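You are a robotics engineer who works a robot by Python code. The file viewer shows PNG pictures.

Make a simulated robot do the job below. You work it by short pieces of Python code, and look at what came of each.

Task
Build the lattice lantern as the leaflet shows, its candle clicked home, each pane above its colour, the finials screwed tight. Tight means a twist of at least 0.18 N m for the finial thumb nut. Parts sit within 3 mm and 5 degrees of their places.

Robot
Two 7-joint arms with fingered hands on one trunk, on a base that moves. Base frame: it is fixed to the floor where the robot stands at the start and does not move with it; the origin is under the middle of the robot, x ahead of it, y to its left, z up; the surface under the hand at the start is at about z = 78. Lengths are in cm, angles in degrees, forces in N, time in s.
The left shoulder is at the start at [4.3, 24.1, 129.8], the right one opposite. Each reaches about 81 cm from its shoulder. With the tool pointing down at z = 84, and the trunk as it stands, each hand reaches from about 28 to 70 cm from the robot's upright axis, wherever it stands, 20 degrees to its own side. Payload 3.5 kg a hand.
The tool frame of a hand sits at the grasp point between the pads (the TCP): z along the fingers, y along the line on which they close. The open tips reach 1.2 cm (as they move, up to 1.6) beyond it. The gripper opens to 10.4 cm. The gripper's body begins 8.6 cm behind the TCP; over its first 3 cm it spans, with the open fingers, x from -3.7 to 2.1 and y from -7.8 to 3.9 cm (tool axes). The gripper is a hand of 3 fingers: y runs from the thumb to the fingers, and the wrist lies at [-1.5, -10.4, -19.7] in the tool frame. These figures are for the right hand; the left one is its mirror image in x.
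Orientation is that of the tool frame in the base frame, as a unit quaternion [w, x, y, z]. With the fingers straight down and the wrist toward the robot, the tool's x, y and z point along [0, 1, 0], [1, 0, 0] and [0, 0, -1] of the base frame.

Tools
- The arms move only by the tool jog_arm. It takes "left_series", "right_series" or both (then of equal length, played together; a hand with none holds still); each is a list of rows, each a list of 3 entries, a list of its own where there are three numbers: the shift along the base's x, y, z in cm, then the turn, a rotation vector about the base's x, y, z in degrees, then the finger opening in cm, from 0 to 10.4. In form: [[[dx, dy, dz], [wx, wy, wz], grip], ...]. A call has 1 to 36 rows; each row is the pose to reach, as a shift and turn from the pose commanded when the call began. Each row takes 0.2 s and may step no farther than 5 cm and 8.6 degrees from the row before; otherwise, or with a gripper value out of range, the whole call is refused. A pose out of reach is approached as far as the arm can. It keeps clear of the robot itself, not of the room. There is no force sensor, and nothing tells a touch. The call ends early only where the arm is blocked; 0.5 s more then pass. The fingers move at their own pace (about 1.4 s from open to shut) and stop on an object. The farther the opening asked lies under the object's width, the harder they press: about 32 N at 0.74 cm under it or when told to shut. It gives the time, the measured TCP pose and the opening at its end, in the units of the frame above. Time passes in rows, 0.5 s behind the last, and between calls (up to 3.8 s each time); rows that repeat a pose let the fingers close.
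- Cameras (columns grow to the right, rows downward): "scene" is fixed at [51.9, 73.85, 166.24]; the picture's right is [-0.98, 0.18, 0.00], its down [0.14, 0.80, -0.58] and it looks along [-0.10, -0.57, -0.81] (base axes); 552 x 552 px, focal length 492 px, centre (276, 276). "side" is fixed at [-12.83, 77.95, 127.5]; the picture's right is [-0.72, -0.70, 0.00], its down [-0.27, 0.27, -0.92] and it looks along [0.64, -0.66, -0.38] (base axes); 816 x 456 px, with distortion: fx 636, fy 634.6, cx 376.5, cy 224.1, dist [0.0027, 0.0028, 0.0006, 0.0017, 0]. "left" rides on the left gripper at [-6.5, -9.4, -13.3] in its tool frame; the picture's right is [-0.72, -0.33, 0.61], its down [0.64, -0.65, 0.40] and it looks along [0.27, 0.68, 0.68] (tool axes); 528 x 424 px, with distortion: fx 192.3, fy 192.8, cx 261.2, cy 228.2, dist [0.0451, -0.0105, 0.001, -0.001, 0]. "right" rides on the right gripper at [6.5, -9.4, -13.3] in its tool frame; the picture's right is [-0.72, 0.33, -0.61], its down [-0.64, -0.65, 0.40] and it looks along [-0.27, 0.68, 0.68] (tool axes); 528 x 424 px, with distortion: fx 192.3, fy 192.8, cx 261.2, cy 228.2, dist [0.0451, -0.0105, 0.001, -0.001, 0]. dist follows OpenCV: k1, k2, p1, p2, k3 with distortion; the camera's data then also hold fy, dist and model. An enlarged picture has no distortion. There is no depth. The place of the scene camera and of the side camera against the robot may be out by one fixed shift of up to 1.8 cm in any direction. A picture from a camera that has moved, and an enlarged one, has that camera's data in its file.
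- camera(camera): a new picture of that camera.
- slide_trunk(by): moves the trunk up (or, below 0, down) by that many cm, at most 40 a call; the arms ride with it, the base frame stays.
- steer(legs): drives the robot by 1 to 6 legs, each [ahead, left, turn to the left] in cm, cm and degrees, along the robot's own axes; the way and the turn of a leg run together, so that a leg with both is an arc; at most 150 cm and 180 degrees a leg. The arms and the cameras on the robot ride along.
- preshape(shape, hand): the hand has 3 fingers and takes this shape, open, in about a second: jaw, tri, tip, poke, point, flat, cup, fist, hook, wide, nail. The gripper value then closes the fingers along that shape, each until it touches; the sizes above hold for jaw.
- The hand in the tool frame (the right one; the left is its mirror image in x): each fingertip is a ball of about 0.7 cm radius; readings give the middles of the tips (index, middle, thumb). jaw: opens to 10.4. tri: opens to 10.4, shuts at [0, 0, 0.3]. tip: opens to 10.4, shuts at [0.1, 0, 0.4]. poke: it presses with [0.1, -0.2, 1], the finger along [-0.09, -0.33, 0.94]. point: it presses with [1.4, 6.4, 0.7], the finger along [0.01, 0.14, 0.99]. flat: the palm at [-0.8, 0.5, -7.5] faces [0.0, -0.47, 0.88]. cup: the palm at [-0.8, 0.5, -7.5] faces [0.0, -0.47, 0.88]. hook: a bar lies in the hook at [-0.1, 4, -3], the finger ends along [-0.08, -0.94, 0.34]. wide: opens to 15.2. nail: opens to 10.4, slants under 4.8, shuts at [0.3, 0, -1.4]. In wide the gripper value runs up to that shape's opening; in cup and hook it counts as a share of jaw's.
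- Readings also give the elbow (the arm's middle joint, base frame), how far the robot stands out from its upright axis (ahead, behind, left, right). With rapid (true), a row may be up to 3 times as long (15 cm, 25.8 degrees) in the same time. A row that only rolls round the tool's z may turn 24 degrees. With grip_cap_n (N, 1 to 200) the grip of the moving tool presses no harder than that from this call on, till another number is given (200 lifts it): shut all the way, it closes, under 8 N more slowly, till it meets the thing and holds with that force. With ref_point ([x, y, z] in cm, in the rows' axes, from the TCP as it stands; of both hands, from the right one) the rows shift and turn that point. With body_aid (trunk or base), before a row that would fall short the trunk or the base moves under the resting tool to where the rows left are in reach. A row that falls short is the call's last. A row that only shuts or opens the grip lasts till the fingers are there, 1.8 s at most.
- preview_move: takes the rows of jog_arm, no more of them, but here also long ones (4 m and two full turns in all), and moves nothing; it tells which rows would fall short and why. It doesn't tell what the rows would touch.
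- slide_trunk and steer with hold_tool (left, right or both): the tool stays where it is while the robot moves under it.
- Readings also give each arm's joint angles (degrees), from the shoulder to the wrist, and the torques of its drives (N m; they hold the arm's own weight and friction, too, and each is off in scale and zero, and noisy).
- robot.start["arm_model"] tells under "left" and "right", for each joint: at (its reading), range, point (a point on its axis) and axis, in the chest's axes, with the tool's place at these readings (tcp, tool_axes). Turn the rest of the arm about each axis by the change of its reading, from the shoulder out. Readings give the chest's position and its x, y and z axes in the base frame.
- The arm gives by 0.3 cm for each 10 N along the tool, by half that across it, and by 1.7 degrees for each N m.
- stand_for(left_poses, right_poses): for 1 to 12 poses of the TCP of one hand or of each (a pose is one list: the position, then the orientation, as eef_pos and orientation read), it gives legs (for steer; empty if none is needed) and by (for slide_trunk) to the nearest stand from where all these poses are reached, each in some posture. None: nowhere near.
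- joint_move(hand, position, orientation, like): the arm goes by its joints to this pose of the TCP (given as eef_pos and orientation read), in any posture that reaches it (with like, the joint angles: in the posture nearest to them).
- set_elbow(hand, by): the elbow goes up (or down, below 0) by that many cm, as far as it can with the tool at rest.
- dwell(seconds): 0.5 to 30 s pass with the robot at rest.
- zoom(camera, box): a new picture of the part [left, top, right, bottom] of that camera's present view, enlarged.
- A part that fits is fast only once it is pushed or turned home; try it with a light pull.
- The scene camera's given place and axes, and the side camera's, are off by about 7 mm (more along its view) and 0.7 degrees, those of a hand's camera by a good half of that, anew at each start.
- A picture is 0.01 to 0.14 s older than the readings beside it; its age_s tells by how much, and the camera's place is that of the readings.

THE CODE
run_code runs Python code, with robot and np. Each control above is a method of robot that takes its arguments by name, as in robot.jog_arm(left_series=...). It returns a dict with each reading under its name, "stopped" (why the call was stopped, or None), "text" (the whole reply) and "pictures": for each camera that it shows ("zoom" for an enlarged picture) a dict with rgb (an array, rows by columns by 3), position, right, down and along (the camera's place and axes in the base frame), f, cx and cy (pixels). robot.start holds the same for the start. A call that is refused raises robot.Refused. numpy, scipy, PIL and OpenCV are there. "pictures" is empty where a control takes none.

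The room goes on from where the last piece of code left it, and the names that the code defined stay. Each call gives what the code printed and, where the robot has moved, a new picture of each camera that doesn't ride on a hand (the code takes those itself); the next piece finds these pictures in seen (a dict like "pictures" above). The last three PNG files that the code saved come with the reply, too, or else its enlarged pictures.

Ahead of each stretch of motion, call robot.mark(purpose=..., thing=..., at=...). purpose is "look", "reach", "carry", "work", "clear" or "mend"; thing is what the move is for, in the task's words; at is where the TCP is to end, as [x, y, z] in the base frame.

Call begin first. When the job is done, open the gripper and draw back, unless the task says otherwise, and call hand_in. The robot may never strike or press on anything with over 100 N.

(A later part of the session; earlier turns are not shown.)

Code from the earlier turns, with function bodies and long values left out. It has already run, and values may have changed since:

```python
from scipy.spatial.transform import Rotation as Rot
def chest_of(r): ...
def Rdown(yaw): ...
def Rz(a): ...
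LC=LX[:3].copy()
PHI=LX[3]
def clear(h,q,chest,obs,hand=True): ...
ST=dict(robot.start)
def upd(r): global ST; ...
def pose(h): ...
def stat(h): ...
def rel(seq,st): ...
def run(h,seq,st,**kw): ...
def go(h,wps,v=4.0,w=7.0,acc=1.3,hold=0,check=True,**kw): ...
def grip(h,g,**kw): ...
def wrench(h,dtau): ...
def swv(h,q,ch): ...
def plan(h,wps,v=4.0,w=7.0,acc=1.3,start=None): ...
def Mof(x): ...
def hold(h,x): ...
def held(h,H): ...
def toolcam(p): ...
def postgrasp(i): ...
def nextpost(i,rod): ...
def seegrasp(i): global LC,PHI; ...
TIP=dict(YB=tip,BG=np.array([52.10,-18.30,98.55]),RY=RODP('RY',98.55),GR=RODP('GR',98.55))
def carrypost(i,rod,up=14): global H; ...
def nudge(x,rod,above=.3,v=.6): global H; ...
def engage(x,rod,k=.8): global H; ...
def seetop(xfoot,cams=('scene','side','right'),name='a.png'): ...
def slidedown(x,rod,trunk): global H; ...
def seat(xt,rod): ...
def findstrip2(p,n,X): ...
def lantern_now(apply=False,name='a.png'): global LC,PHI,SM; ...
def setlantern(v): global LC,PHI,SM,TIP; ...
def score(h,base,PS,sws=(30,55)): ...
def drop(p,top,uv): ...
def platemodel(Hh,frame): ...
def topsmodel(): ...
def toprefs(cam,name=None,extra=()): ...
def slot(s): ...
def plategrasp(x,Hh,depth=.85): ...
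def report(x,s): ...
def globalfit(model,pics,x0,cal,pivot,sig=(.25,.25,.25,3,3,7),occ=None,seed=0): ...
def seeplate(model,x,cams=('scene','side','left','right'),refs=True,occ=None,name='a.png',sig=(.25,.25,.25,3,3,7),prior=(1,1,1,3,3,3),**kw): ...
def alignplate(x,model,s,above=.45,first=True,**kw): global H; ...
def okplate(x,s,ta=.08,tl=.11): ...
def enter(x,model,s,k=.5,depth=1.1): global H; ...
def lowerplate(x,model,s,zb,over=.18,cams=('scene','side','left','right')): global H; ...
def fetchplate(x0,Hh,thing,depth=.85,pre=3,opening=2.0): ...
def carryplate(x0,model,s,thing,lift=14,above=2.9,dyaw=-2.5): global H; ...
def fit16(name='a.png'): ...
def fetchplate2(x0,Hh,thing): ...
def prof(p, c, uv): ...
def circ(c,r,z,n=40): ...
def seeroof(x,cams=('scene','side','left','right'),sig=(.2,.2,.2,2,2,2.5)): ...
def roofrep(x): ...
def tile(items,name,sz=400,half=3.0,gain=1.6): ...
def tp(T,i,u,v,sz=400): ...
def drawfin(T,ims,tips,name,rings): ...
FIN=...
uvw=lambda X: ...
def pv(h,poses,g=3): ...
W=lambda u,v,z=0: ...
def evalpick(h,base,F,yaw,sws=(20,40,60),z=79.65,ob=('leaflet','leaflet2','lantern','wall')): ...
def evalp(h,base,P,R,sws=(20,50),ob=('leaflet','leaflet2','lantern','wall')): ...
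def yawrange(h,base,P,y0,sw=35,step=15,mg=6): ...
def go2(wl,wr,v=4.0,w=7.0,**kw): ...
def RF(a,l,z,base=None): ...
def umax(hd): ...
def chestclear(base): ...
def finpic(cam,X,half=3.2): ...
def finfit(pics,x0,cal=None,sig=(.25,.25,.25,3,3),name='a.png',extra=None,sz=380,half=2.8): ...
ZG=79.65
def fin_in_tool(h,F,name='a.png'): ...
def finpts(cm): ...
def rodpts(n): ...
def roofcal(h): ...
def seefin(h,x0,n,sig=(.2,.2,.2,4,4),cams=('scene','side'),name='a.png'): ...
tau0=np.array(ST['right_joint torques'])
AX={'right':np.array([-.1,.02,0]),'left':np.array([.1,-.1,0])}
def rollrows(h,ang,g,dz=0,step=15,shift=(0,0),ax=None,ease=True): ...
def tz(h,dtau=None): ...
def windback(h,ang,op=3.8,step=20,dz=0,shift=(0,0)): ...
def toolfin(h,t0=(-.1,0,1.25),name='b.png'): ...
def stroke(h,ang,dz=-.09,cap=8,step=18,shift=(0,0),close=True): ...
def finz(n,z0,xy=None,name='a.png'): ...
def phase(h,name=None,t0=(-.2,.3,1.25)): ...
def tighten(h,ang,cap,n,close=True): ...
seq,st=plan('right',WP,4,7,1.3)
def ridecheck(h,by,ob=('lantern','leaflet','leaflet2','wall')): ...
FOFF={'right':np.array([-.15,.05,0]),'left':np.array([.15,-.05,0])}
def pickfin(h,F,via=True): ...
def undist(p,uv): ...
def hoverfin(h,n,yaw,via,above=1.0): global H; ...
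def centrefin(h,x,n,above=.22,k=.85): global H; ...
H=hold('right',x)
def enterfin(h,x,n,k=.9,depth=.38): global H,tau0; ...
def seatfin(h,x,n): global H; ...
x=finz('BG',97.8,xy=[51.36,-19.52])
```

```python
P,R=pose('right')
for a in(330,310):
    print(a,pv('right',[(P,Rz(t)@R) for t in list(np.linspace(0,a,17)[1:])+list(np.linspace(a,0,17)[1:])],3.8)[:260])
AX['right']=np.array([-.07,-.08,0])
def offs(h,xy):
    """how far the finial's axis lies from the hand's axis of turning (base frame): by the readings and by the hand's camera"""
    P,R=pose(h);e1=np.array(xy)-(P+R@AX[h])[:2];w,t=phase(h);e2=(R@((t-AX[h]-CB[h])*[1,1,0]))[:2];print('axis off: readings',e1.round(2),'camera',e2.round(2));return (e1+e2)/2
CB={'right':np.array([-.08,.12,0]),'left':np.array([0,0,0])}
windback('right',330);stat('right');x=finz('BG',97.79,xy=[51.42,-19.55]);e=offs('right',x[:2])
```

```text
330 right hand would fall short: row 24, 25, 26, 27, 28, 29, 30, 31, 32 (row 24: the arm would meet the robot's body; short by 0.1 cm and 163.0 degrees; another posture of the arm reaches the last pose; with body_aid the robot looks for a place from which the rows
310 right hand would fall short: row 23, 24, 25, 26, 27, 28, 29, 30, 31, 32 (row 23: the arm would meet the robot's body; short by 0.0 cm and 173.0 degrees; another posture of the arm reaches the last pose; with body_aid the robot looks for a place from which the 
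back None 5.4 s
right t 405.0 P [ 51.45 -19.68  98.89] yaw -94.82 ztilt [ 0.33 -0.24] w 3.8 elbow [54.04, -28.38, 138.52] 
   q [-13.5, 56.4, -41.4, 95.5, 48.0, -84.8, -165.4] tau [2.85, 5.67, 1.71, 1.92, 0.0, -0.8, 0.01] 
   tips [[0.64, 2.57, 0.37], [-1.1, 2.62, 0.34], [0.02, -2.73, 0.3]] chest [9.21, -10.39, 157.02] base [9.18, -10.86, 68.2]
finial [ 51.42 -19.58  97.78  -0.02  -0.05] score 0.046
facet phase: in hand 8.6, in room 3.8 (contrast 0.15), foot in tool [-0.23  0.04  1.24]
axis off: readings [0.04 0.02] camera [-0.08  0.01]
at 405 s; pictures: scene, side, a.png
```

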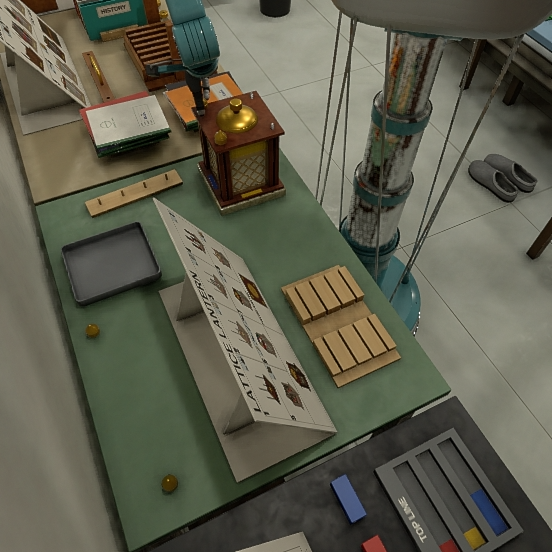

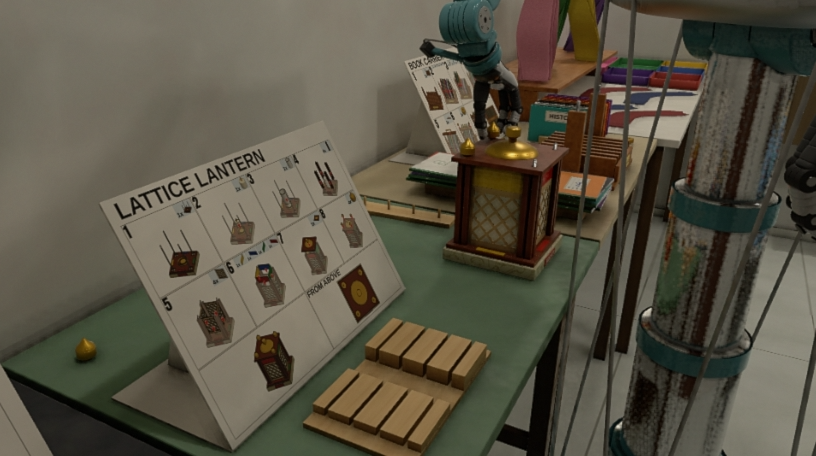

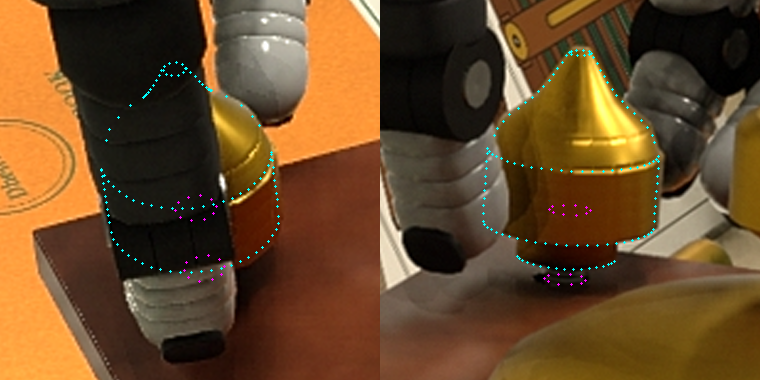

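```python
print(ST["right joints allow a turn about the tool's z of"],swv('right',np.array(ST['right_joint angles']),chest_of(ST)))
for ang in(-330,-300):
  for step in(20,18,16,13,11):
    rows=rollrows('right',ang,0,step=step,dz=-.09);t=robot.preview_move(right_series=rows)['text'];print(ang,step,len(rows),t[:330].replace('\n',' '))
```

```text
[360.0, -100.0] -104.32575379603333
-330 20 18 every row is in reach right fingertips at the last pose, as now bent (base frame): [[53.1, -21.7, 98.5], [51.5, -22.4, 98.5], [50.3, -17.1, 98.6]]
-330 18 20 every row is in reach right fingertips at the last pose, as now bent (base frame): [[53.1, -21.7, 98.5], [51.5, -22.4, 98.5], [50.3, -17.1, 98.6]]
-330 16 22 every row is in reach right fingertips at the last pose, as now bent (base frame): [[53.1, -21.7, 98.5], [51.5, -22.4, 98.5], [50.3, -17.1, 98.6]]
-330 13 27 every row is in reach right fingertips at the last pose, as now bent (base frame): [[53.1, -21.7, 98.5], [51.5, -22.4, 98.5], [50.3, -17.1, 98.6]]
-330 11 31 every row is in reach right fingertips at the last pose, as now bent (base frame): [[53.1, -21.7, 98.5], [51.5, -22.4, 98.5], [50.3, -17.1, 98.6]]
-300 20 16 every row is in reach right fingertips at the last pose, as now bent (base frame): [[53.9, -20.5, 98.5], [52.9, -21.9, 98.5], [49.2, -17.9, 98.6]]
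-300 18 18 every row is in reach right fingertips at the last pose, as now bent (base frame): [[53.9, -20.5, 98.5], [52.9, -21.9, 98.5], [49.2, -17.9, 98.6]]
-300 16 20 every row is in reach right fingertips at the last pose, as now bent (base frame): [[53.9, -20.5, 98.5], [52.9, -21.9, 98.5], [49.2, -17.9, 98.6]]
-300 13 25 every row is in reach right fingertips at the last pose, as now bent (base frame): [[53.9, -20.5, 98.5], [52.9, -21.9, 98.5], [49.2, -17.9, 98.6]]
-300 11 29 every row is in reach right fingertips at the last pose, as now bent (base frame): [[53.9, -20.5, 98.5], [52.9, -21.9, 98.5], [49.2, -17.9, 98.6]]
at 405 s; pictures: scene, side
```

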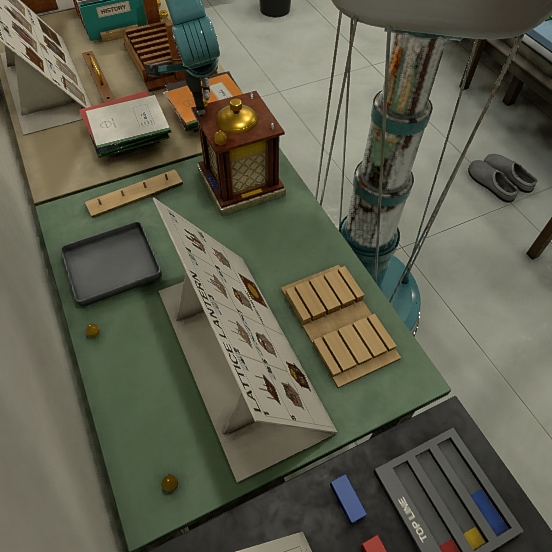

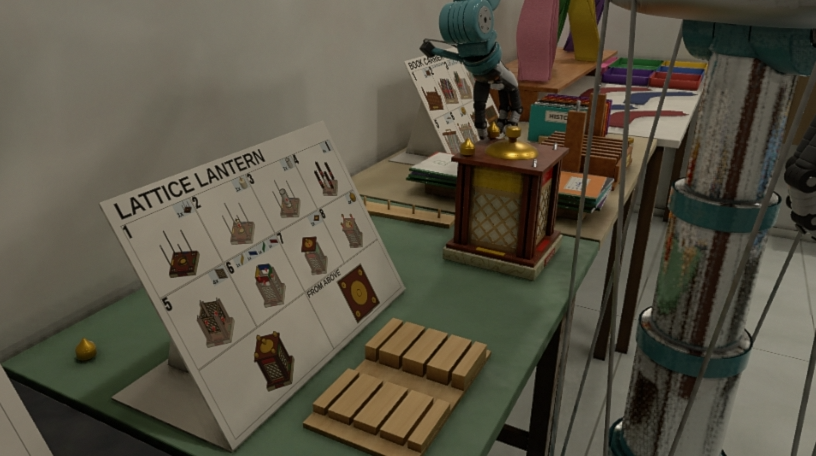

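```python
XY=[51.42,-19.57]
def cycle(h,n,xy,z0,ang=330,dz=-.08,back=True,shift=(0,0)):
    r=stroke(h,-ang,dz=dz,shift=shift);stat(h);phase(h);x=finz(n,z0-ang/3600,xy=xy,name='b.png');v=lantern_now(name=None)
    if r.get('stopped') or np.abs(v-[*LC[:2],PHI]).max()>.15: print(r['text'][:300]);raise RuntimeError('check')
    if back:
        r=windback(h,ang);stat(h);x=finz(n,x[2],xy=xy);e=offs(h,xy)
        if r.get('stopped'): raise RuntimeError('check')
        return x,e
    return x,None
x,e=cycle('right','BG',XY,97.78)
```

```text
stroke None 5.4 s
right t 410.4 P [ 51.36 -19.58  98.89] yaw -65.29 ztilt [-0.27  0.17] w 1.69 elbow [30.64, -31.2, 129.96] 
   q [-32.2, 5.3, 14.1, 101.8, 161.6, 92.0, -55.1] tau [-0.97, 0.95, 0.67, 3.65, 0.04, 0.32, -0.01] 
   tips [[0.55, 1.39, 0.41], [-1.04, 1.27, 0.32], [-0.02, -1.9, 0.34]] chest [9.29, -10.4, 157.0] base [9.18, -10.86, 68.2]
facet phase: in hand 18.4, in room 13.1 (contrast 0.15), foot in tool [-0.08  0.14  1.25]
finial [ 51.39 -19.57  97.67   0.01  -0.  ] score 0.048
lantern [ 44.38 -15.28  13.88] moved [-0.    0.01 -0.  ] ['Y', 'B'] 0.02
back None 5.1 s
right t 415.5 P [ 51.45 -19.62  98.85] yaw -94.70 ztilt [0.24 0.22] w 3.84 elbow [54.22, -28.35, 138.73] 
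   q [-13.2, 56.8, -42.2, 95.5, 48.3, -83.8, -165.2] tau [2.53, 5.52, 1.79, 1.61, -0.03, -0.71, -0.01] 
   tips [[0.55, 2.69, 0.45], [-1.08, 2.61, 0.32], [-0.01, -2.77, 0.27]] chest [9.22, -10.39, 157.02] base [9.18, -10.86, 68.2]
finial [ 51.4  -19.57  97.69  -0.01  -0.  ] score 0.046
facet phase: in hand 16.8, in room 12.1 (contrast 0.19), foot in tool [-0.15  0.03  1.24]
axis off: readings [ 0.03 -0.04] camera [-0.    0.01]
at 415 s; pictures: scene, side, b.png, a.png
```

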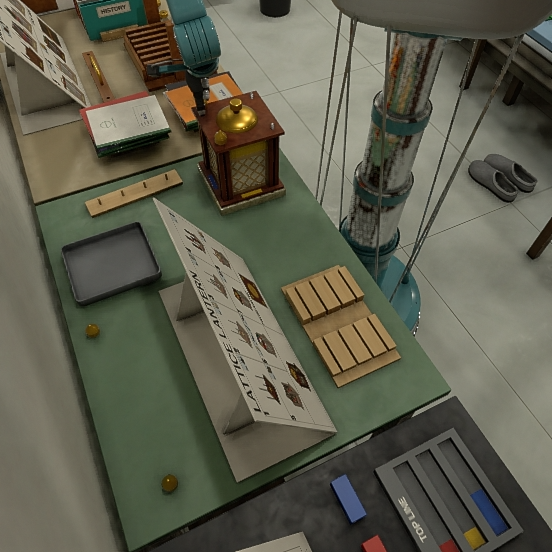

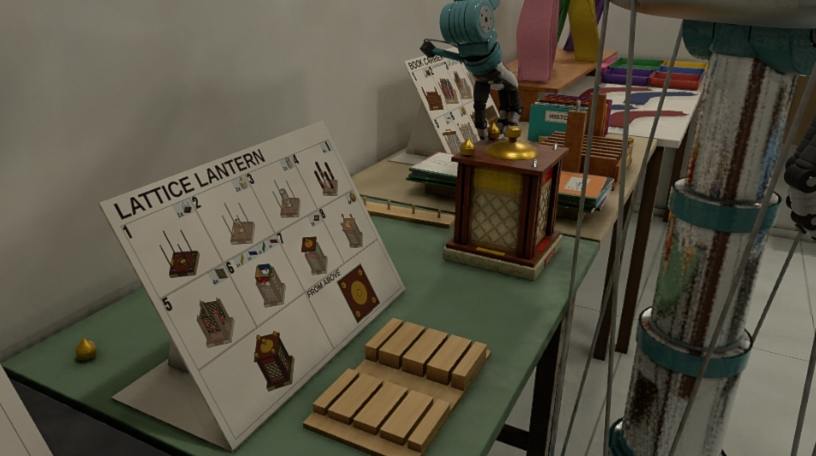

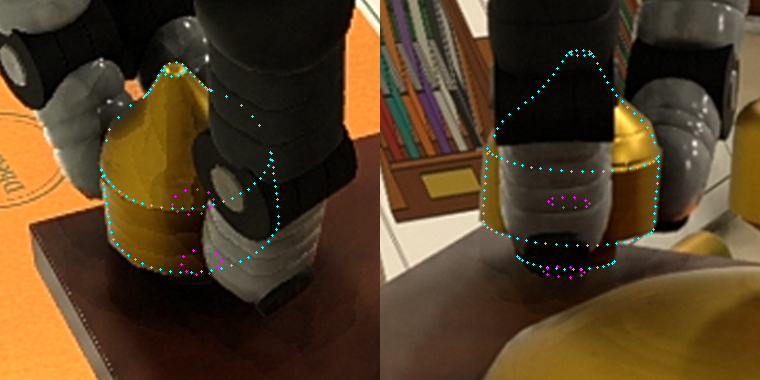

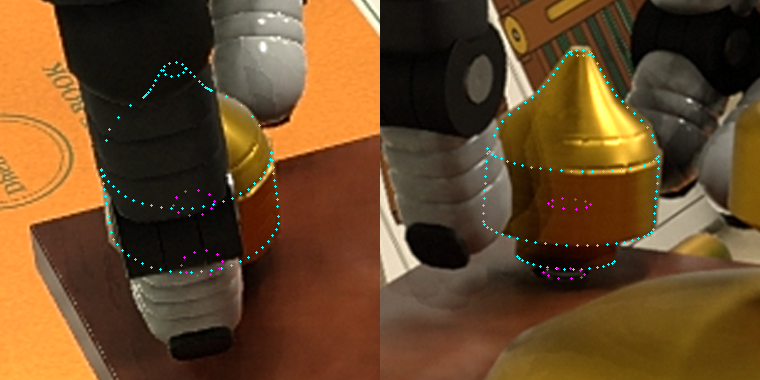

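```python
x,e=cycle('right','BG',XY,x[2],dz=-.07)
x,e=cycle('right','BG',XY,x[2],dz=-.07)
```

```text
stroke None 5.8 s
right t 421.3 P [ 51.24 -19.55  98.79] yaw -65.18 ztilt [-0.32  0.4 ] w 1.71 elbow [30.05, -31.1, 129.95] 
   q [-31.9, 3.9, 15.4, 101.8, 160.4, 91.0, -56.7] tau [-3.11, 2.04, 2.13, 2.97, -0.85, 0.65, 0.16] 
   tips [[0.59, 1.53, 0.39], [-1.14, 1.18, 0.47], [-0.03, -1.9, 0.25]] chest [9.21, -10.34, 157.0] base [9.18, -10.86, 68.2]
facet phase: in hand 29.2, in room 24.0 (contrast 0.13), foot in tool [-0.02  0.1   1.25]
finial [ 51.4  -19.58  97.57   0.01  -0.04] score 0.049
lantern [ 44.38 -15.28  13.88] moved [-0.    0.01 -0.  ] ['Y', 'B'] 0.02
back None 5.0 s
right t 426.3 P [ 51.46 -19.6   98.79] yaw -95.04 ztilt [-0.01 -0.11] w 3.88 elbow [53.99, -28.13, 138.68] 
   q [-12.8, 56.3, -42.1, 94.7, 48.6, -84.1, -165.8] tau [1.45, 5.8, 1.96, 1.93, 0.06, -0.74, 0.05] 
   tips [[0.64, 2.61, 0.43], [-1.11, 2.57, 0.44], [-0.01, -2.71, 0.27]] chest [9.21, -10.4, 157.09] base [9.18, -10.86, 68.2]
finial [ 51.42 -19.59  97.59  -0.04  -0.05] score 0.046
facet phase: in hand 29.2, in room 24.2 (contrast 0.14), foot in tool [-0.24  0.03  1.24]
axis off: readings [ 0.02 -0.06] camera [-0.09  0.02]
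stroke None 5.5 s
right t 431.8 P [ 51.34 -19.66  98.59] yaw -65.51 ztilt [-0.02  0.11] w 1.75 elbow [29.49, -30.54, 129.84] 
   q [-31.2, 2.7, 16.2, 101.1, 159.2, 90.7, -57.2] tau [-2.64, 1.34, 0.38, 2.75, 0.01, 0.59, -0.2] 
   tips [[0.64, 1.48, 0.38], [-1.07, 1.25, 0.35], [0.06, -1.96, 0.3]] chest [9.23, -10.39, 157.09] base [9.18, -10.86, 68.2]
facet phase: in hand 17.0, in room 11.5 (contrast 0.14), foot in tool [-0.06  0.13  1.25]
finial [ 51.4  -19.58  97.47   0.02  -0.04] score 0.046
lantern [ 44.38 -15.28  13.88] moved [-0.    0.01 -0.01] ['Y', 'B'] 0.02
back None 5.3 s
right t 437.1 P [ 51.38 -19.74  98.65] yaw -94.93 ztilt [0.01 0.34] w 3.72 elbow [53.79, -28.31, 138.78] 
   q [-13.7, 56.2, -41.3, 95.1, 48.1, -83.9, -165.6] tau [2.81, 6.14, 1.42, 1.24, 0.12, -0.84, -0.01] 
   tips [[0.59, 2.65, 0.43], [-1.09, 2.6, 0.45], [0.06, -2.76, 0.28]] chest [9.22, -10.4, 157.06] base [9.18, -10.86, 68.2]
finial [ 51.39 -19.56  97.51   0.01   0.03] score 0.043
facet phase: in hand 16.3, in room 11.4 (contrast 0.20), foot in tool [-0.09 -0.07  1.25]
axis off: readings [0.1  0.08] camera [0.07 0.1 ]
at 437 s; pictures: scene, side, b.png, a.png
```

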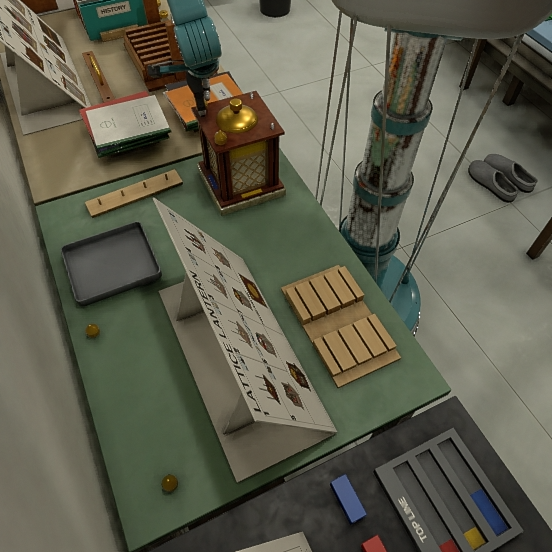

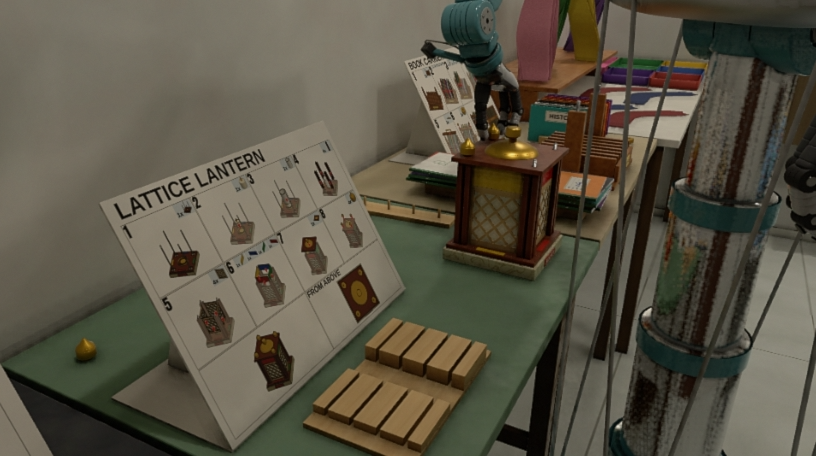

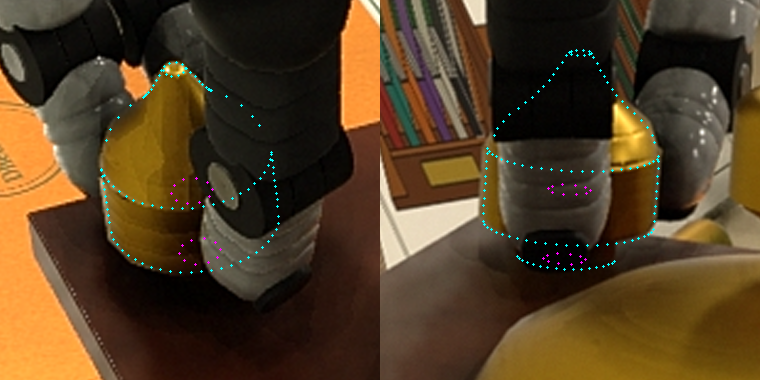

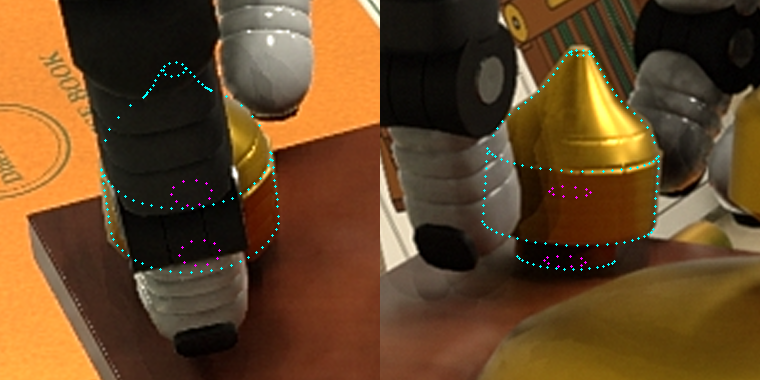

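```python
w0,_=phase('right');R0=pose('right')[1]
r=stroke('right',-200,dz=0,cap=15,step=16,shift=(.04,.04));print(r.get('stopped'));w1,t=phase('right');stat('right')
da=Rot.from_matrix(pose('right')[1]@R0.T).as_rotvec(degrees=True)[2];print('lag mod 30: %.1f'%((w1-w0-da)%30));finz('BG',97.44,xy=XY);lantern_now(name=None)
```

```text
facet phase: in hand 16.1, in room 11.2 (contrast 0.20), foot in tool [-0.09 -0.08  1.25]
stroke None 4.3 s
None
facet phase: in hand 0.9, in room 5.6 (contrast 0.16), foot in tool [-0.04 -0.01  1.25]
right t 441.4 P [ 51.46 -19.2   98.66] yaw 64.71 ztilt [-0.09  0.14] w 1.43 elbow [40.64, -42.51, 142.11] 
   q [-59.8, 34.3, 4.9, 94.8, 107.7, 0.7, -70.1] tau [-9.35, 2.14, 1.05, 1.8, -0.01, -0.39, 0.0] 
   tips [[0.55, 1.4, 0.41], [-1.01, 1.14, 0.41], [0.01, -1.96, 0.32]] chest [9.25, -10.36, 157.06] base [9.18, -10.86, 68.2]
lag mod 30: 14.8
finial [ 51.41 -19.58  97.44   0.01  -0.03] score 0.039
lantern [ 44.38 -15.28  13.88] moved [-0.    0.01 -0.  ] ['Y', 'B'] 0.02
at 441 s; pictures: scene, side, a.png
```

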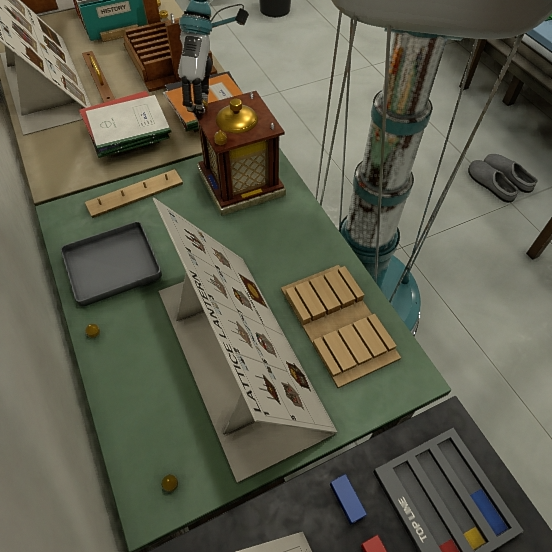

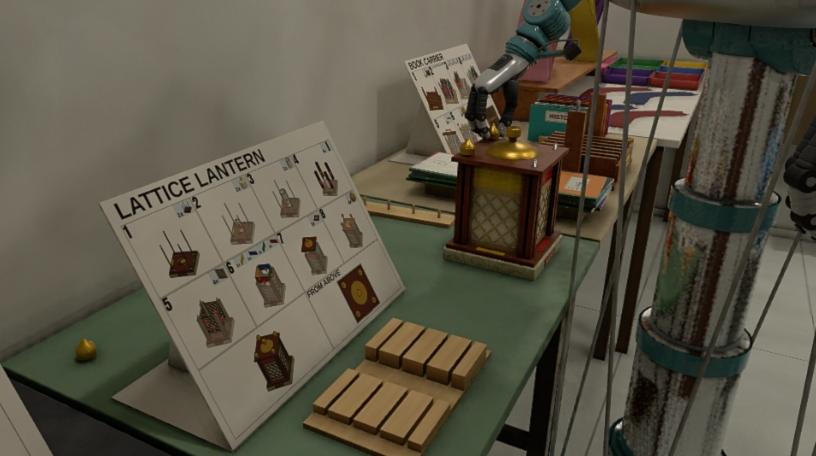

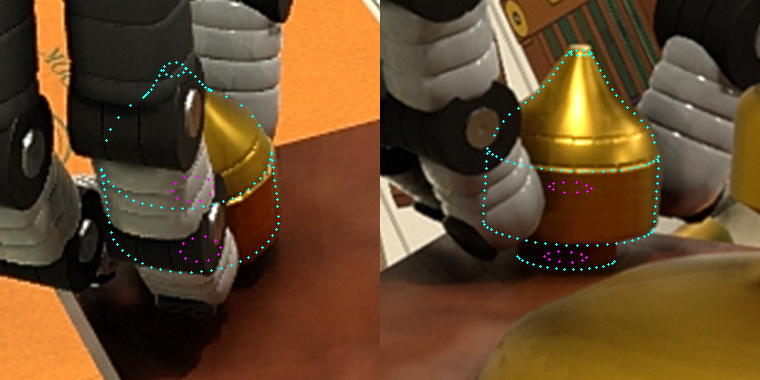

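```python
def snug(h,n,xy,steps,cap=20,first=True):
    w0,_=phase(h)
    for k,a in enumerate(steps):
        R0=pose(h)[1];r=stroke(h,-a,dz=0,cap=cap,close=(k==0 and first),step=11);w1,t=phase(h);da=Rot.from_matrix(pose(h)[1]@R0.T).as_rotvec(degrees=True)[2]
        lag=(w1-w0-da+3)%30-3;w0=w1;v=lantern_now(name=None);th=ST[h+'_fingertips'][2][0]
        print('>> hand turned %.1f, lag %.1f, thumb x %.2f'%(da,lag,th),ST[h+'_joint torques'],ST[h+'_joint angles'],pose(h)[0])
        if r.get('stopped') or lag>7 or np.abs(v-[*LC[:2],PHI]).max()>.2: break
    return finz(n,97.42,xy=xy)
snug('right','BG',XY,[40,40,30])
```

```text
facet phase: in hand 0.9, in room 5.6 (contrast 0.17), foot in tool [-0.03 -0.02  1.25]
stroke None 1.6 s
facet phase: in hand 3.7, in room 28.4 (contrast 0.17), foot in tool [-0.02  0.06  1.24]
lantern [ 44.38 -15.28  13.88] moved [-0.    0.01 -0.01] ['Y', 'B'] 0.02
>> hand turned -40.0, lag 2.7, thumb x -0.04 [-6.4, 1.8, 0.31, 2.83, -0.08, -0.49, -0.01] [-56.9, 34.6, -6.2, 102.7, 139.8, 38.2, -70.9] [ 51.69 -19.43  98.63]
stroke None 2.5 s
facet phase: in hand 29.1, in room 13.9 (contrast 0.15), foot in tool [-0.09  0.02  1.25]
lantern [ 44.38 -15.28  13.88] moved [-0.    0.01 -0.01] ['Y', 'B'] 0.02
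>> hand turned -39.9, lag 25.4, thumb x 0.05 [-3.25, 1.88, 1.3, 4.16, -0.36, -0.3, 0.27] [-48.2, 20.0, -0.6, 106.0, 153.2, 64.4, -68.1] [ 51.54 -19.59  98.69]
finial [ 51.37 -19.52  97.43   0.01   0.01] score 0.050
at 445 s; pictures: scene, side, a.png
```

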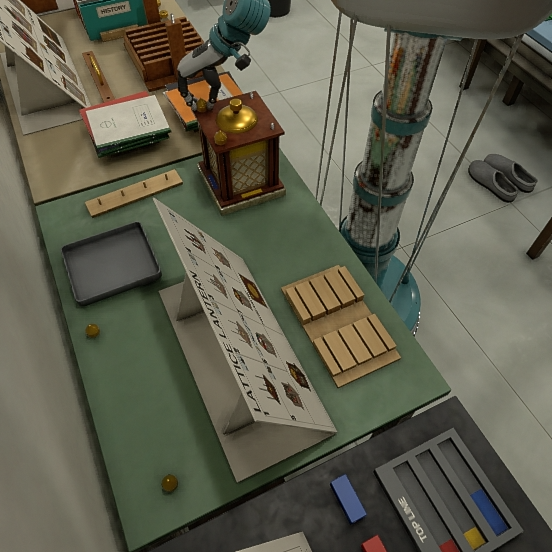

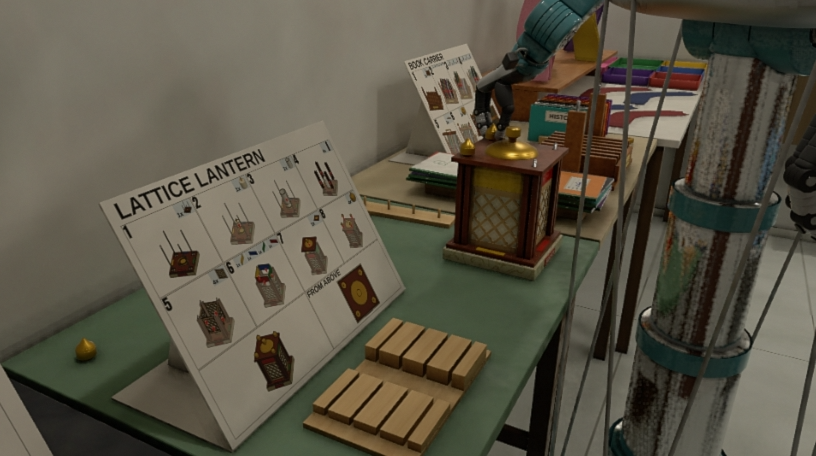

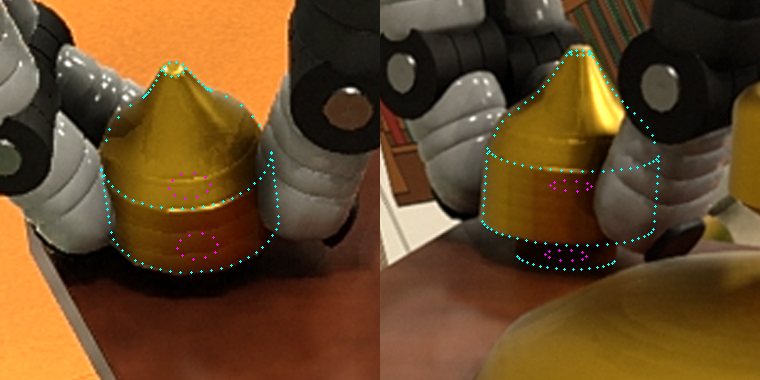

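```python
def snug(h,n,xy,steps,cap=22,first=True):
    w0,_=phase(h)
    for k,a in enumerate(steps):
        R0=pose(h)[1];r=stroke(h,-a,dz=0,cap=cap,close=(k==0 and first),step=11);w1,t=phase(h);da=Rot.from_matrix(pose(h)[1]@R0.T).as_rotvec(degrees=True)[2]
        lag=(w1-w0-da+6)%30-6;w0=w1;v=lantern_now(name=None);th=ST[h+'_fingertips'][2][0]
        print('>> hand turned %.1f, lag %.1f'%(da,lag),ST[h+'_fingertips'],ST[h+'_joint torques'],ST[h+'_joint angles'],pose(h)[0])
        if r.get('stopped') or lag>8 or np.abs(v-[*LC[:2],PHI]).max()>.2: break
    return finz(n,97.42,xy=xy)
snug('right','BG',XY,[20,20,20],first=False)
```

```text
facet phase: in hand 29.0, in room 13.9 (contrast 0.15), foot in tool [-0.1   0.03  1.26]
stroke None 0.9 s
facet phase: in hand 4.4, in room 29.3 (contrast 0.15), foot in tool [-0.14  0.05  1.25]
lantern [ 44.37 -15.28  13.87] moved [-0.    0.01 -0.02] ['Y', 'B'] 0.02
>> hand turned -20.0, lag 5.3 [[0.52, 1.33, 0.38], [-1.03, 1.07, 0.39], [-0.11, -1.8, 0.25]] [-2.61, 1.42, 1.04, 4.07, -0.28, 0.02, 0.22] [-42.3, 13.1, 4.2, 105.1, 156.6, 76.0, -63.8] [ 51.53 -19.54  98.69]
stroke None 0.9 s
facet phase: in hand 5.4, in room 10.6 (contrast 0.16), foot in tool [-0.13  0.    1.25]
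lantern [ 44.37 -15.28  13.87] moved [-0.    0.01 -0.01] ['Y', 'B'] 0.02
>> hand turned -19.8, lag 1.0 [[0.52, 1.33, 0.38], [-1.03, 1.07, 0.39], [-0.13, -1.83, 0.13]] [-0.55, 1.57, 1.36, 4.26, -0.48, -0.05, 0.31] [-35.4, 7.3, 10.5, 102.7, 159.3, 86.5, -58.6] [ 51.51 -19.57  98.69]
stroke None 0.8 s
facet phase: in hand 12.1, in room 27.2 (contrast 0.14), foot in tool [-0.17  0.01  1.25]
lantern [ 44.38 -15.28  13.88] moved [-0.    0.01 -0.01] ['Y', 'B'] 0.02
>> hand turned -20.1, lag 6.7 [[0.54, 1.26, 0.39], [-1.11, 1.28, 0.34], [-0.3, -1.84, 0.17]] [0.9, 1.89, 1.12, 4.44, -0.32, 0.18, 0.2] [-28.1, 2.7, 18.3, 99.1, 161.4, 95.4, -52.0] [ 51.5  -19.6   98.69]
finial [ 51.4  -19.58  97.4    0.03   0.03] score 0.044
at 448 s; pictures: scene, side, a.png
```

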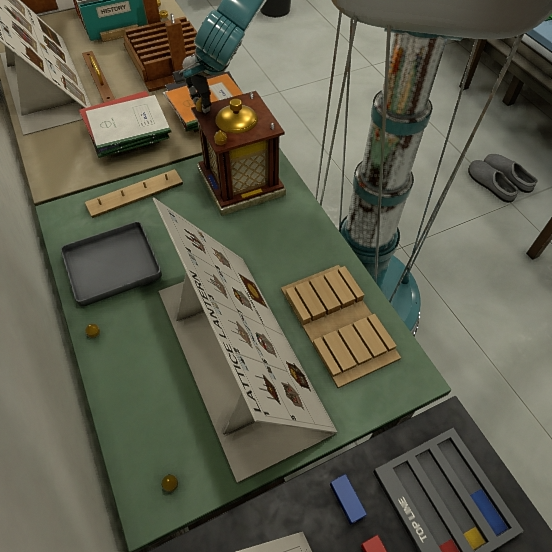

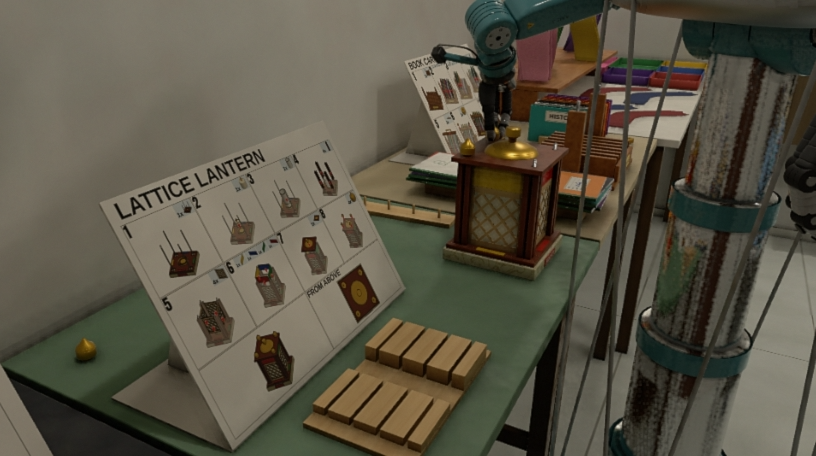

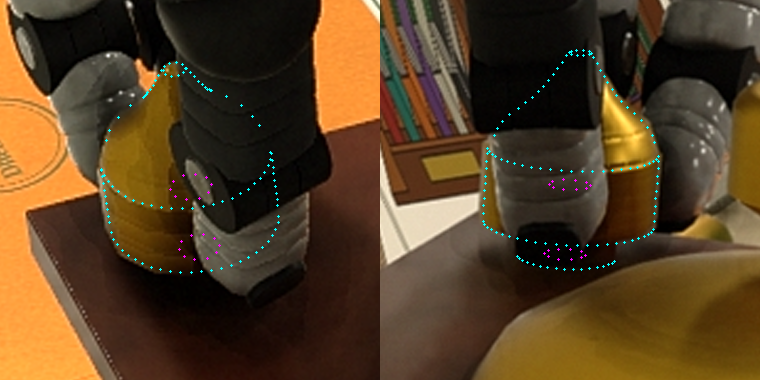

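```python
try: snug('right','BG',XY,[20,20],first=False)
except RuntimeError as e: print('stopped:',e)
stat('right')
```

```text
facet phase: in hand 11.8, in room 26.9 (contrast 0.14), foot in tool [-0.17  0.01  1.25]
stroke None 1.0 s
facet phase: in hand 17.0, in room 12.4 (contrast 0.18), foot in tool [-0.17  0.02  1.24]
lantern [ 44.37 -15.28  13.87] moved [-0.    0.01 -0.02] ['Y', 'B'] 0.02
>> hand turned -19.6, lag 5.2 [[0.54, 1.26, 0.39], [-1.12, 1.25, 0.49], [-0.45, -1.79, 0.16]] [3.38, 2.27, 0.86, 5.29, -0.26, -0.01, 0.36] [-21.0, -0.3, 27.2, 94.8, 163.4, 102.4, -44.8] [ 51.42 -19.6   98.61]
stroke None 1.0 s
facet phase: in hand 28.0, in room 3.2 (contrast 0.16), foot in tool [0.07 0.03 1.24]
lantern [ 44.38 -15.28  13.87] moved [-0.    0.01 -0.01] ['Y', 'B'] 0.02
>> hand turned -20.2, lag 11.0 [[1.09, 1.23, 0.37], [-1.11, 0.86, 0.4], [-0.27, -1.82, 0.16]] [2.37, 4.71, 1.73, 4.47, -1.21, -0.51, 0.48] [-13.4, -2.9, 38.2, 90.1, 164.3, 108.0, -37.3] [ 50.91 -19.32  98.63]
finial [ 51.38 -19.49  97.45   0.03  -0.01] score 0.040
right t 450.1 P [ 50.91 -19.32  98.63] yaw -114.82 ztilt [-0.16 -0.2 ] w 1.12 elbow [30.56, -21.85, 126.96] 
   q [-13.4, -2.9, 38.2, 90.1, 164.3, 108.0, -37.3] tau [2.37, 4.71, 1.73, 4.47, -1.21, -0.51, 0.48] 
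   tips [[1.09, 1.23, 0.37], [-1.11, 0.86, 0.4], [-0.27, -1.82, 0.16]] chest [9.03, -10.24, 156.93] base [9.18, -10.86, 68.2]
at 450 s; pictures: scene, side, a.png
```

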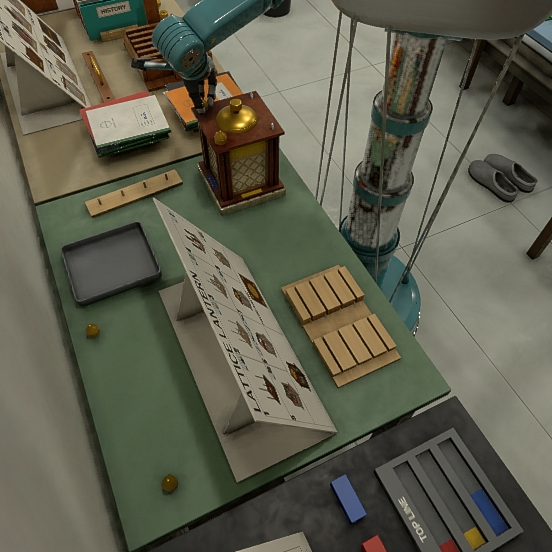

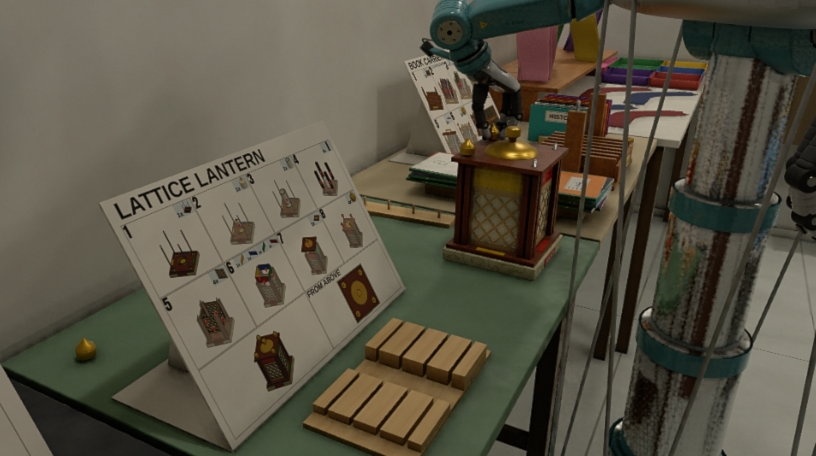

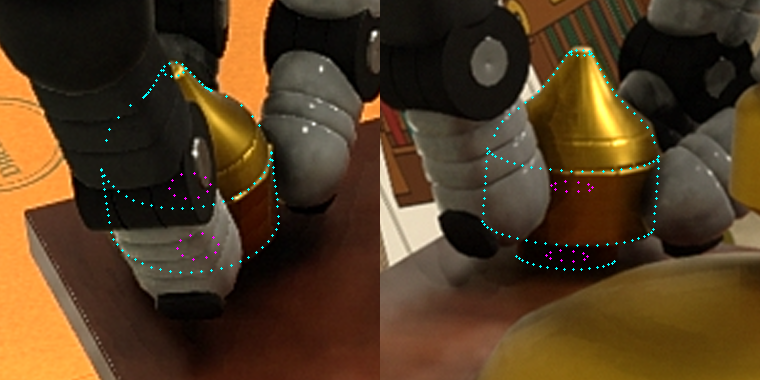

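```python
def release(h,n,xy):
    tauL=np.array(ST[h+'_joint torques']);P1,R1=pose(h)
    robot.mark(purpose='clear',thing='finial',at=(P1+[0,0,6]).tolist())
    grip(h,3.8);stat(h);tauU=np.array(ST[h+'_joint torques']);print('load',tauL-tauU,'wrench on tool',tz(h,tauL-tauU));phase(h);finz(n,97.42,xy=xy);lantern_now(name=None)
release('right','BG',XY)
b=ST['robot x, y, heading']
for dz in(-9,-7,-5):
    print(dz,chestclear((*b,dz)),[(yaw,evalp('right',(*b,dz),FIN['f1']*[1,1,0]+[0,0,ZG],Rdown(yaw),sws=(40,80),ob=('leaflet','lantern'))) for yaw in(76,88)])
P,R=pose('right');Rg=Rdown(85);Pg=FIN['f1']*[1,1,0]+[0,0,ZG]-Rg@FOFF['right']
WP=[dict(P=P+[0,0,6.5],R=Rdown(-100),r=2.5),dict(P=[58,-12,109],R=Rdown(-20),r=5),dict(P=[68,0,113],R=Rdown(50),r=7),dict(P=[Pg[0]-2.5,Pg[1]-3,117.5],R=Rg)]
seq,st=plan('right',WP,4,8,1.3);print(len(seq),robot.preview_move(right_series=rel(seq,st))['text'])
```

```text
right t 451.6 P [ 51.4  -19.54  98.54] yaw -115.29 ztilt [ 0.09 -0.14] w 3.7 elbow [31.15, -21.47, 126.8] 
   q [-13.3, -2.7, 38.5, 90.0, 164.3, 107.9, -37.2] tau [0.71, 2.03, 0.73, 3.42, -0.29, 0.51, -0.04] 
   tips [[0.71, 2.6, 0.4], [-1.07, 2.67, 0.42], [0.01, -2.68, 0.32]] chest [9.35, -10.23, 157.01] base [9.18, -10.86, 68.2]
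load [ 1.66  2.68  1.    1.05 -0.92 -1.02  0.52] wrench on tool [-6.11  0.64  0.8   0.15  0.07  0.33]
facet phase: in hand 29.6, in room 4.3 (contrast 0.15), foot in tool [-0.16  0.05  1.24]
finial [ 51.37 -19.56  97.43   0.03   0.04] score 0.059
lantern [ 44.38 -15.28  13.88] moved [-0.    0.01 -0.01] ['Y', 'B'] 0.02
-9 6.2 [(76, [(2.0, 'lantern', 47, 49), (7.0, 'lantern', 47, 49)]), (88, [(3.9, 'lantern', 34, 36), (7.0, 'lantern', 34, 36)])]
-7 6.2 [(76, [(3.7, 'lantern', 40, 42), (7.8, 'lantern', 40, 42)]), (88, [(6.7, 'leaflet', 21, 23), (7.3, 'leaflet', 21, 23)])]
-5 6.2 [(76, [(5.7, 'lantern', 30, 32), (7.3, 'leaflet', 30, 32)]), (88, None)]
Traceback (most recent call last):
  File "code199", line 11, in <module>
    seq,st=plan('right',WP,4,8,1.3);print(len(seq),robot.preview_move(right_series=rel(seq,st))['text'])
                                                   ~~~~~~~~~~~~~~~~~~^^^^^^^^^^^^^^^^^^^^^^^^^^
Refused: the rows must be a list of 1 to 36 entries
at 452 s; pictures: scene, side, a.png
```

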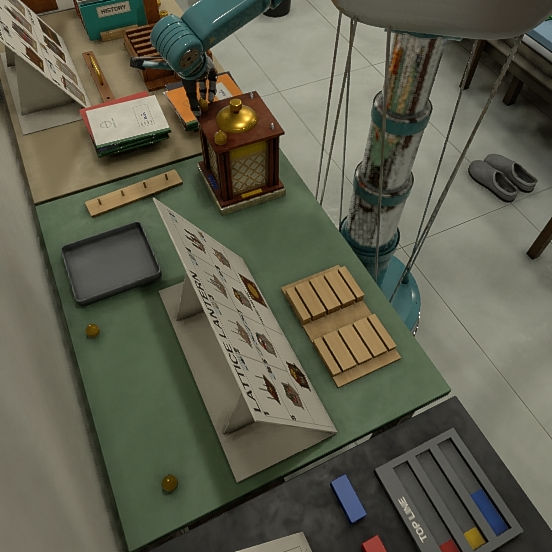

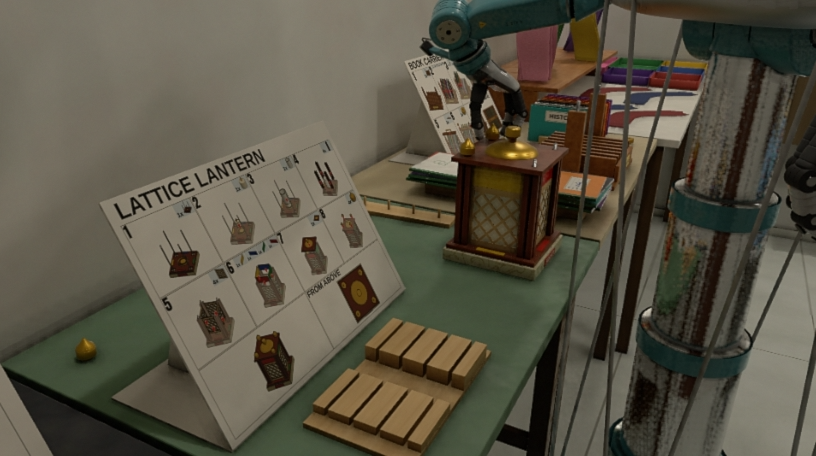

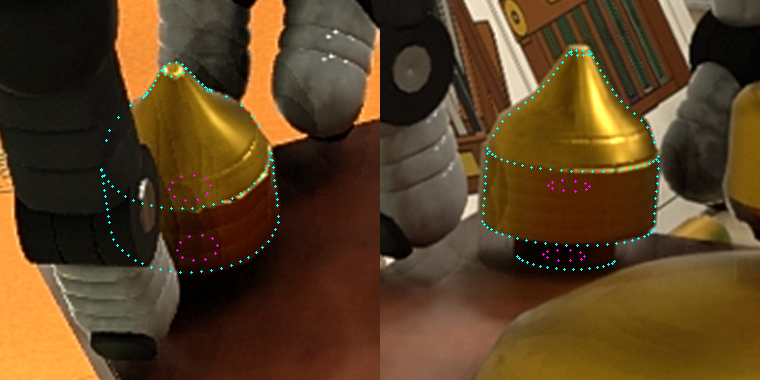

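```python
P,R=pose('right');Rg=Rdown(85);Pg=FIN['f1']*[1,1,0]+[0,0,ZG]-Rg@FOFF['right'];Pe=Pg+W(-1.2,-1.8,39.6)
def bez(pts,n):
    pts=np.array(pts,float);s=np.linspace(0,1,n+1)[1:];s=np.clip((np.cumsum(np.minimum(1,np.minimum(np.arange(1,n+1),np.arange(n,0,-1))/2.5))),0,None);s=s/s[-1];out=[]
    for t in s:
        q=pts.copy()
        while len(q)>1: q=q[:-1]*(1-t)+q[1:]*t
        out.append(q[0])
    return np.array(out),s
B,s=bez([P+[0,0,5],P+[1,0,11],[68,-12,114],Pe],27)
seq=[(P+[0,0,z],R,3.8) for z in(1,2.8,5)]+[(b,Rz(t*(85+115.3))@R,4.0 if t>.3 else 3.8) for b,t in zip(B,s)];st=(P,R)
seq=[(a,b_,3.8) for a,b_,g in seq]
t=robot.preview_move(right_series=rel(seq,st))['text'];print(len(seq),t)
if t.startswith('every'):
    robot.mark(purpose='reach',thing='finial',at=Pg.tolist())
    r=run('right',seq,st);print(r.get('stopped'));stat('right');ridecheck('right',-35);print('left hand',uvw(pose('left')[0]))
```

```text
30 right hand would fall short: row 3, 4, 5, 18, 19, 20, 21, 22, 23, 24, 25, 26, 27 (row 3: the arm would meet the robot's body; short by 0.9 cm and 0.0 degrees; another posture of the arm reaches the last pose; with body_aid the robot looks for a place from which the rows are in reach)
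right fingertips at the last pose, as now bent (base frame): [[77.6, 21.8, 119.0], [79.4, 21.6, 119.0], [77.9, 16.4, 119.1]]
at 452 s; pictures: scene, side
```

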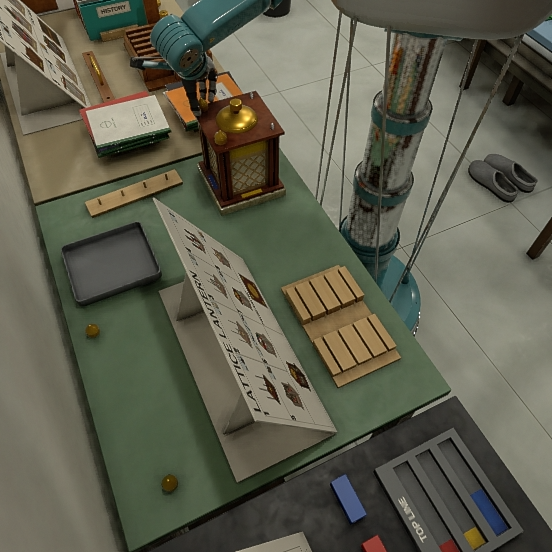

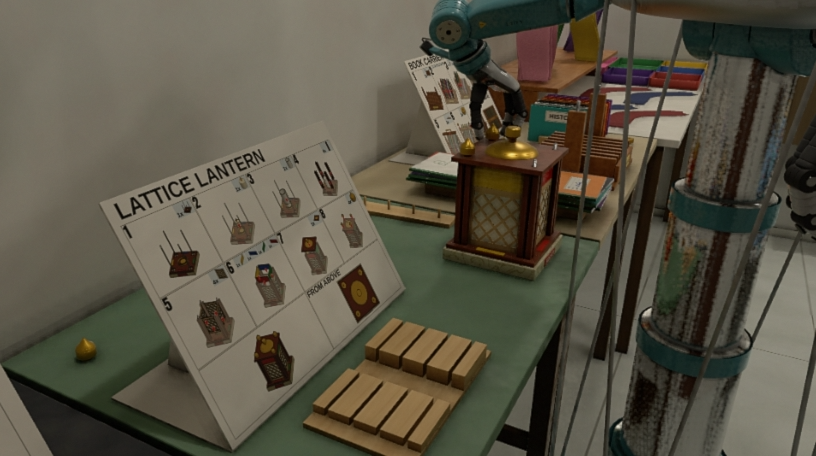

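```python
P,R=pose('right');rows=rollrows('right',200,3.8,step=20,dz=.3)
P1=P+rows[-1][0];R1=Rz(200)@R
B,s=bez([P1+[0,0,4.6],P1+[0,0,11],[68,-10,114],Pe],14)
seq=[(P1+[0,0,z],R1,3.8) for z in(1,2.6,4.6)]+[(b,R1,3.8) for b in B]
rows+=[[(p-P).round(3).tolist(),[0,0,200],3.8] for p,_,_ in seq]
print(np.linalg.norm(np.diff([r_[0] for r_ in rows],axis=0),axis=1).max())
t=robot.preview_move(right_series=rows)['text'];print(len(rows),t)
if t.startswith('every'):
    robot.mark(purpose='reach',thing='finial',at=Pg.tolist())
    r=upd(robot.jog_arm(right_series=rows));print(r.get('stopped'));stat('right');ridecheck('right',-35);print('left hand',uvw(pose('left')[0]))
```

```text
6.533338732990965
28 every row is in reach
right fingertips at the last pose, as now bent (base frame): [[77.6, 21.8, 119.0], [79.4, 21.6, 119.0], [77.9, 16.4, 119.1]]
Traceback (most recent call last):
  File "code201", line 10, in <module>
    r=upd(robot.jog_arm(right_series=rows));print(r.get('stopped'));stat('right');ridecheck('right',-35);print('left hand',uvw(pose('left')[0]))
          ~~~~~~~~~~~~~^^^^^^^^^^^^^^^^^^^
Refused: row 24 steps farther than a row can; nothing moved
at 452 s; pictures: scene, side
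```

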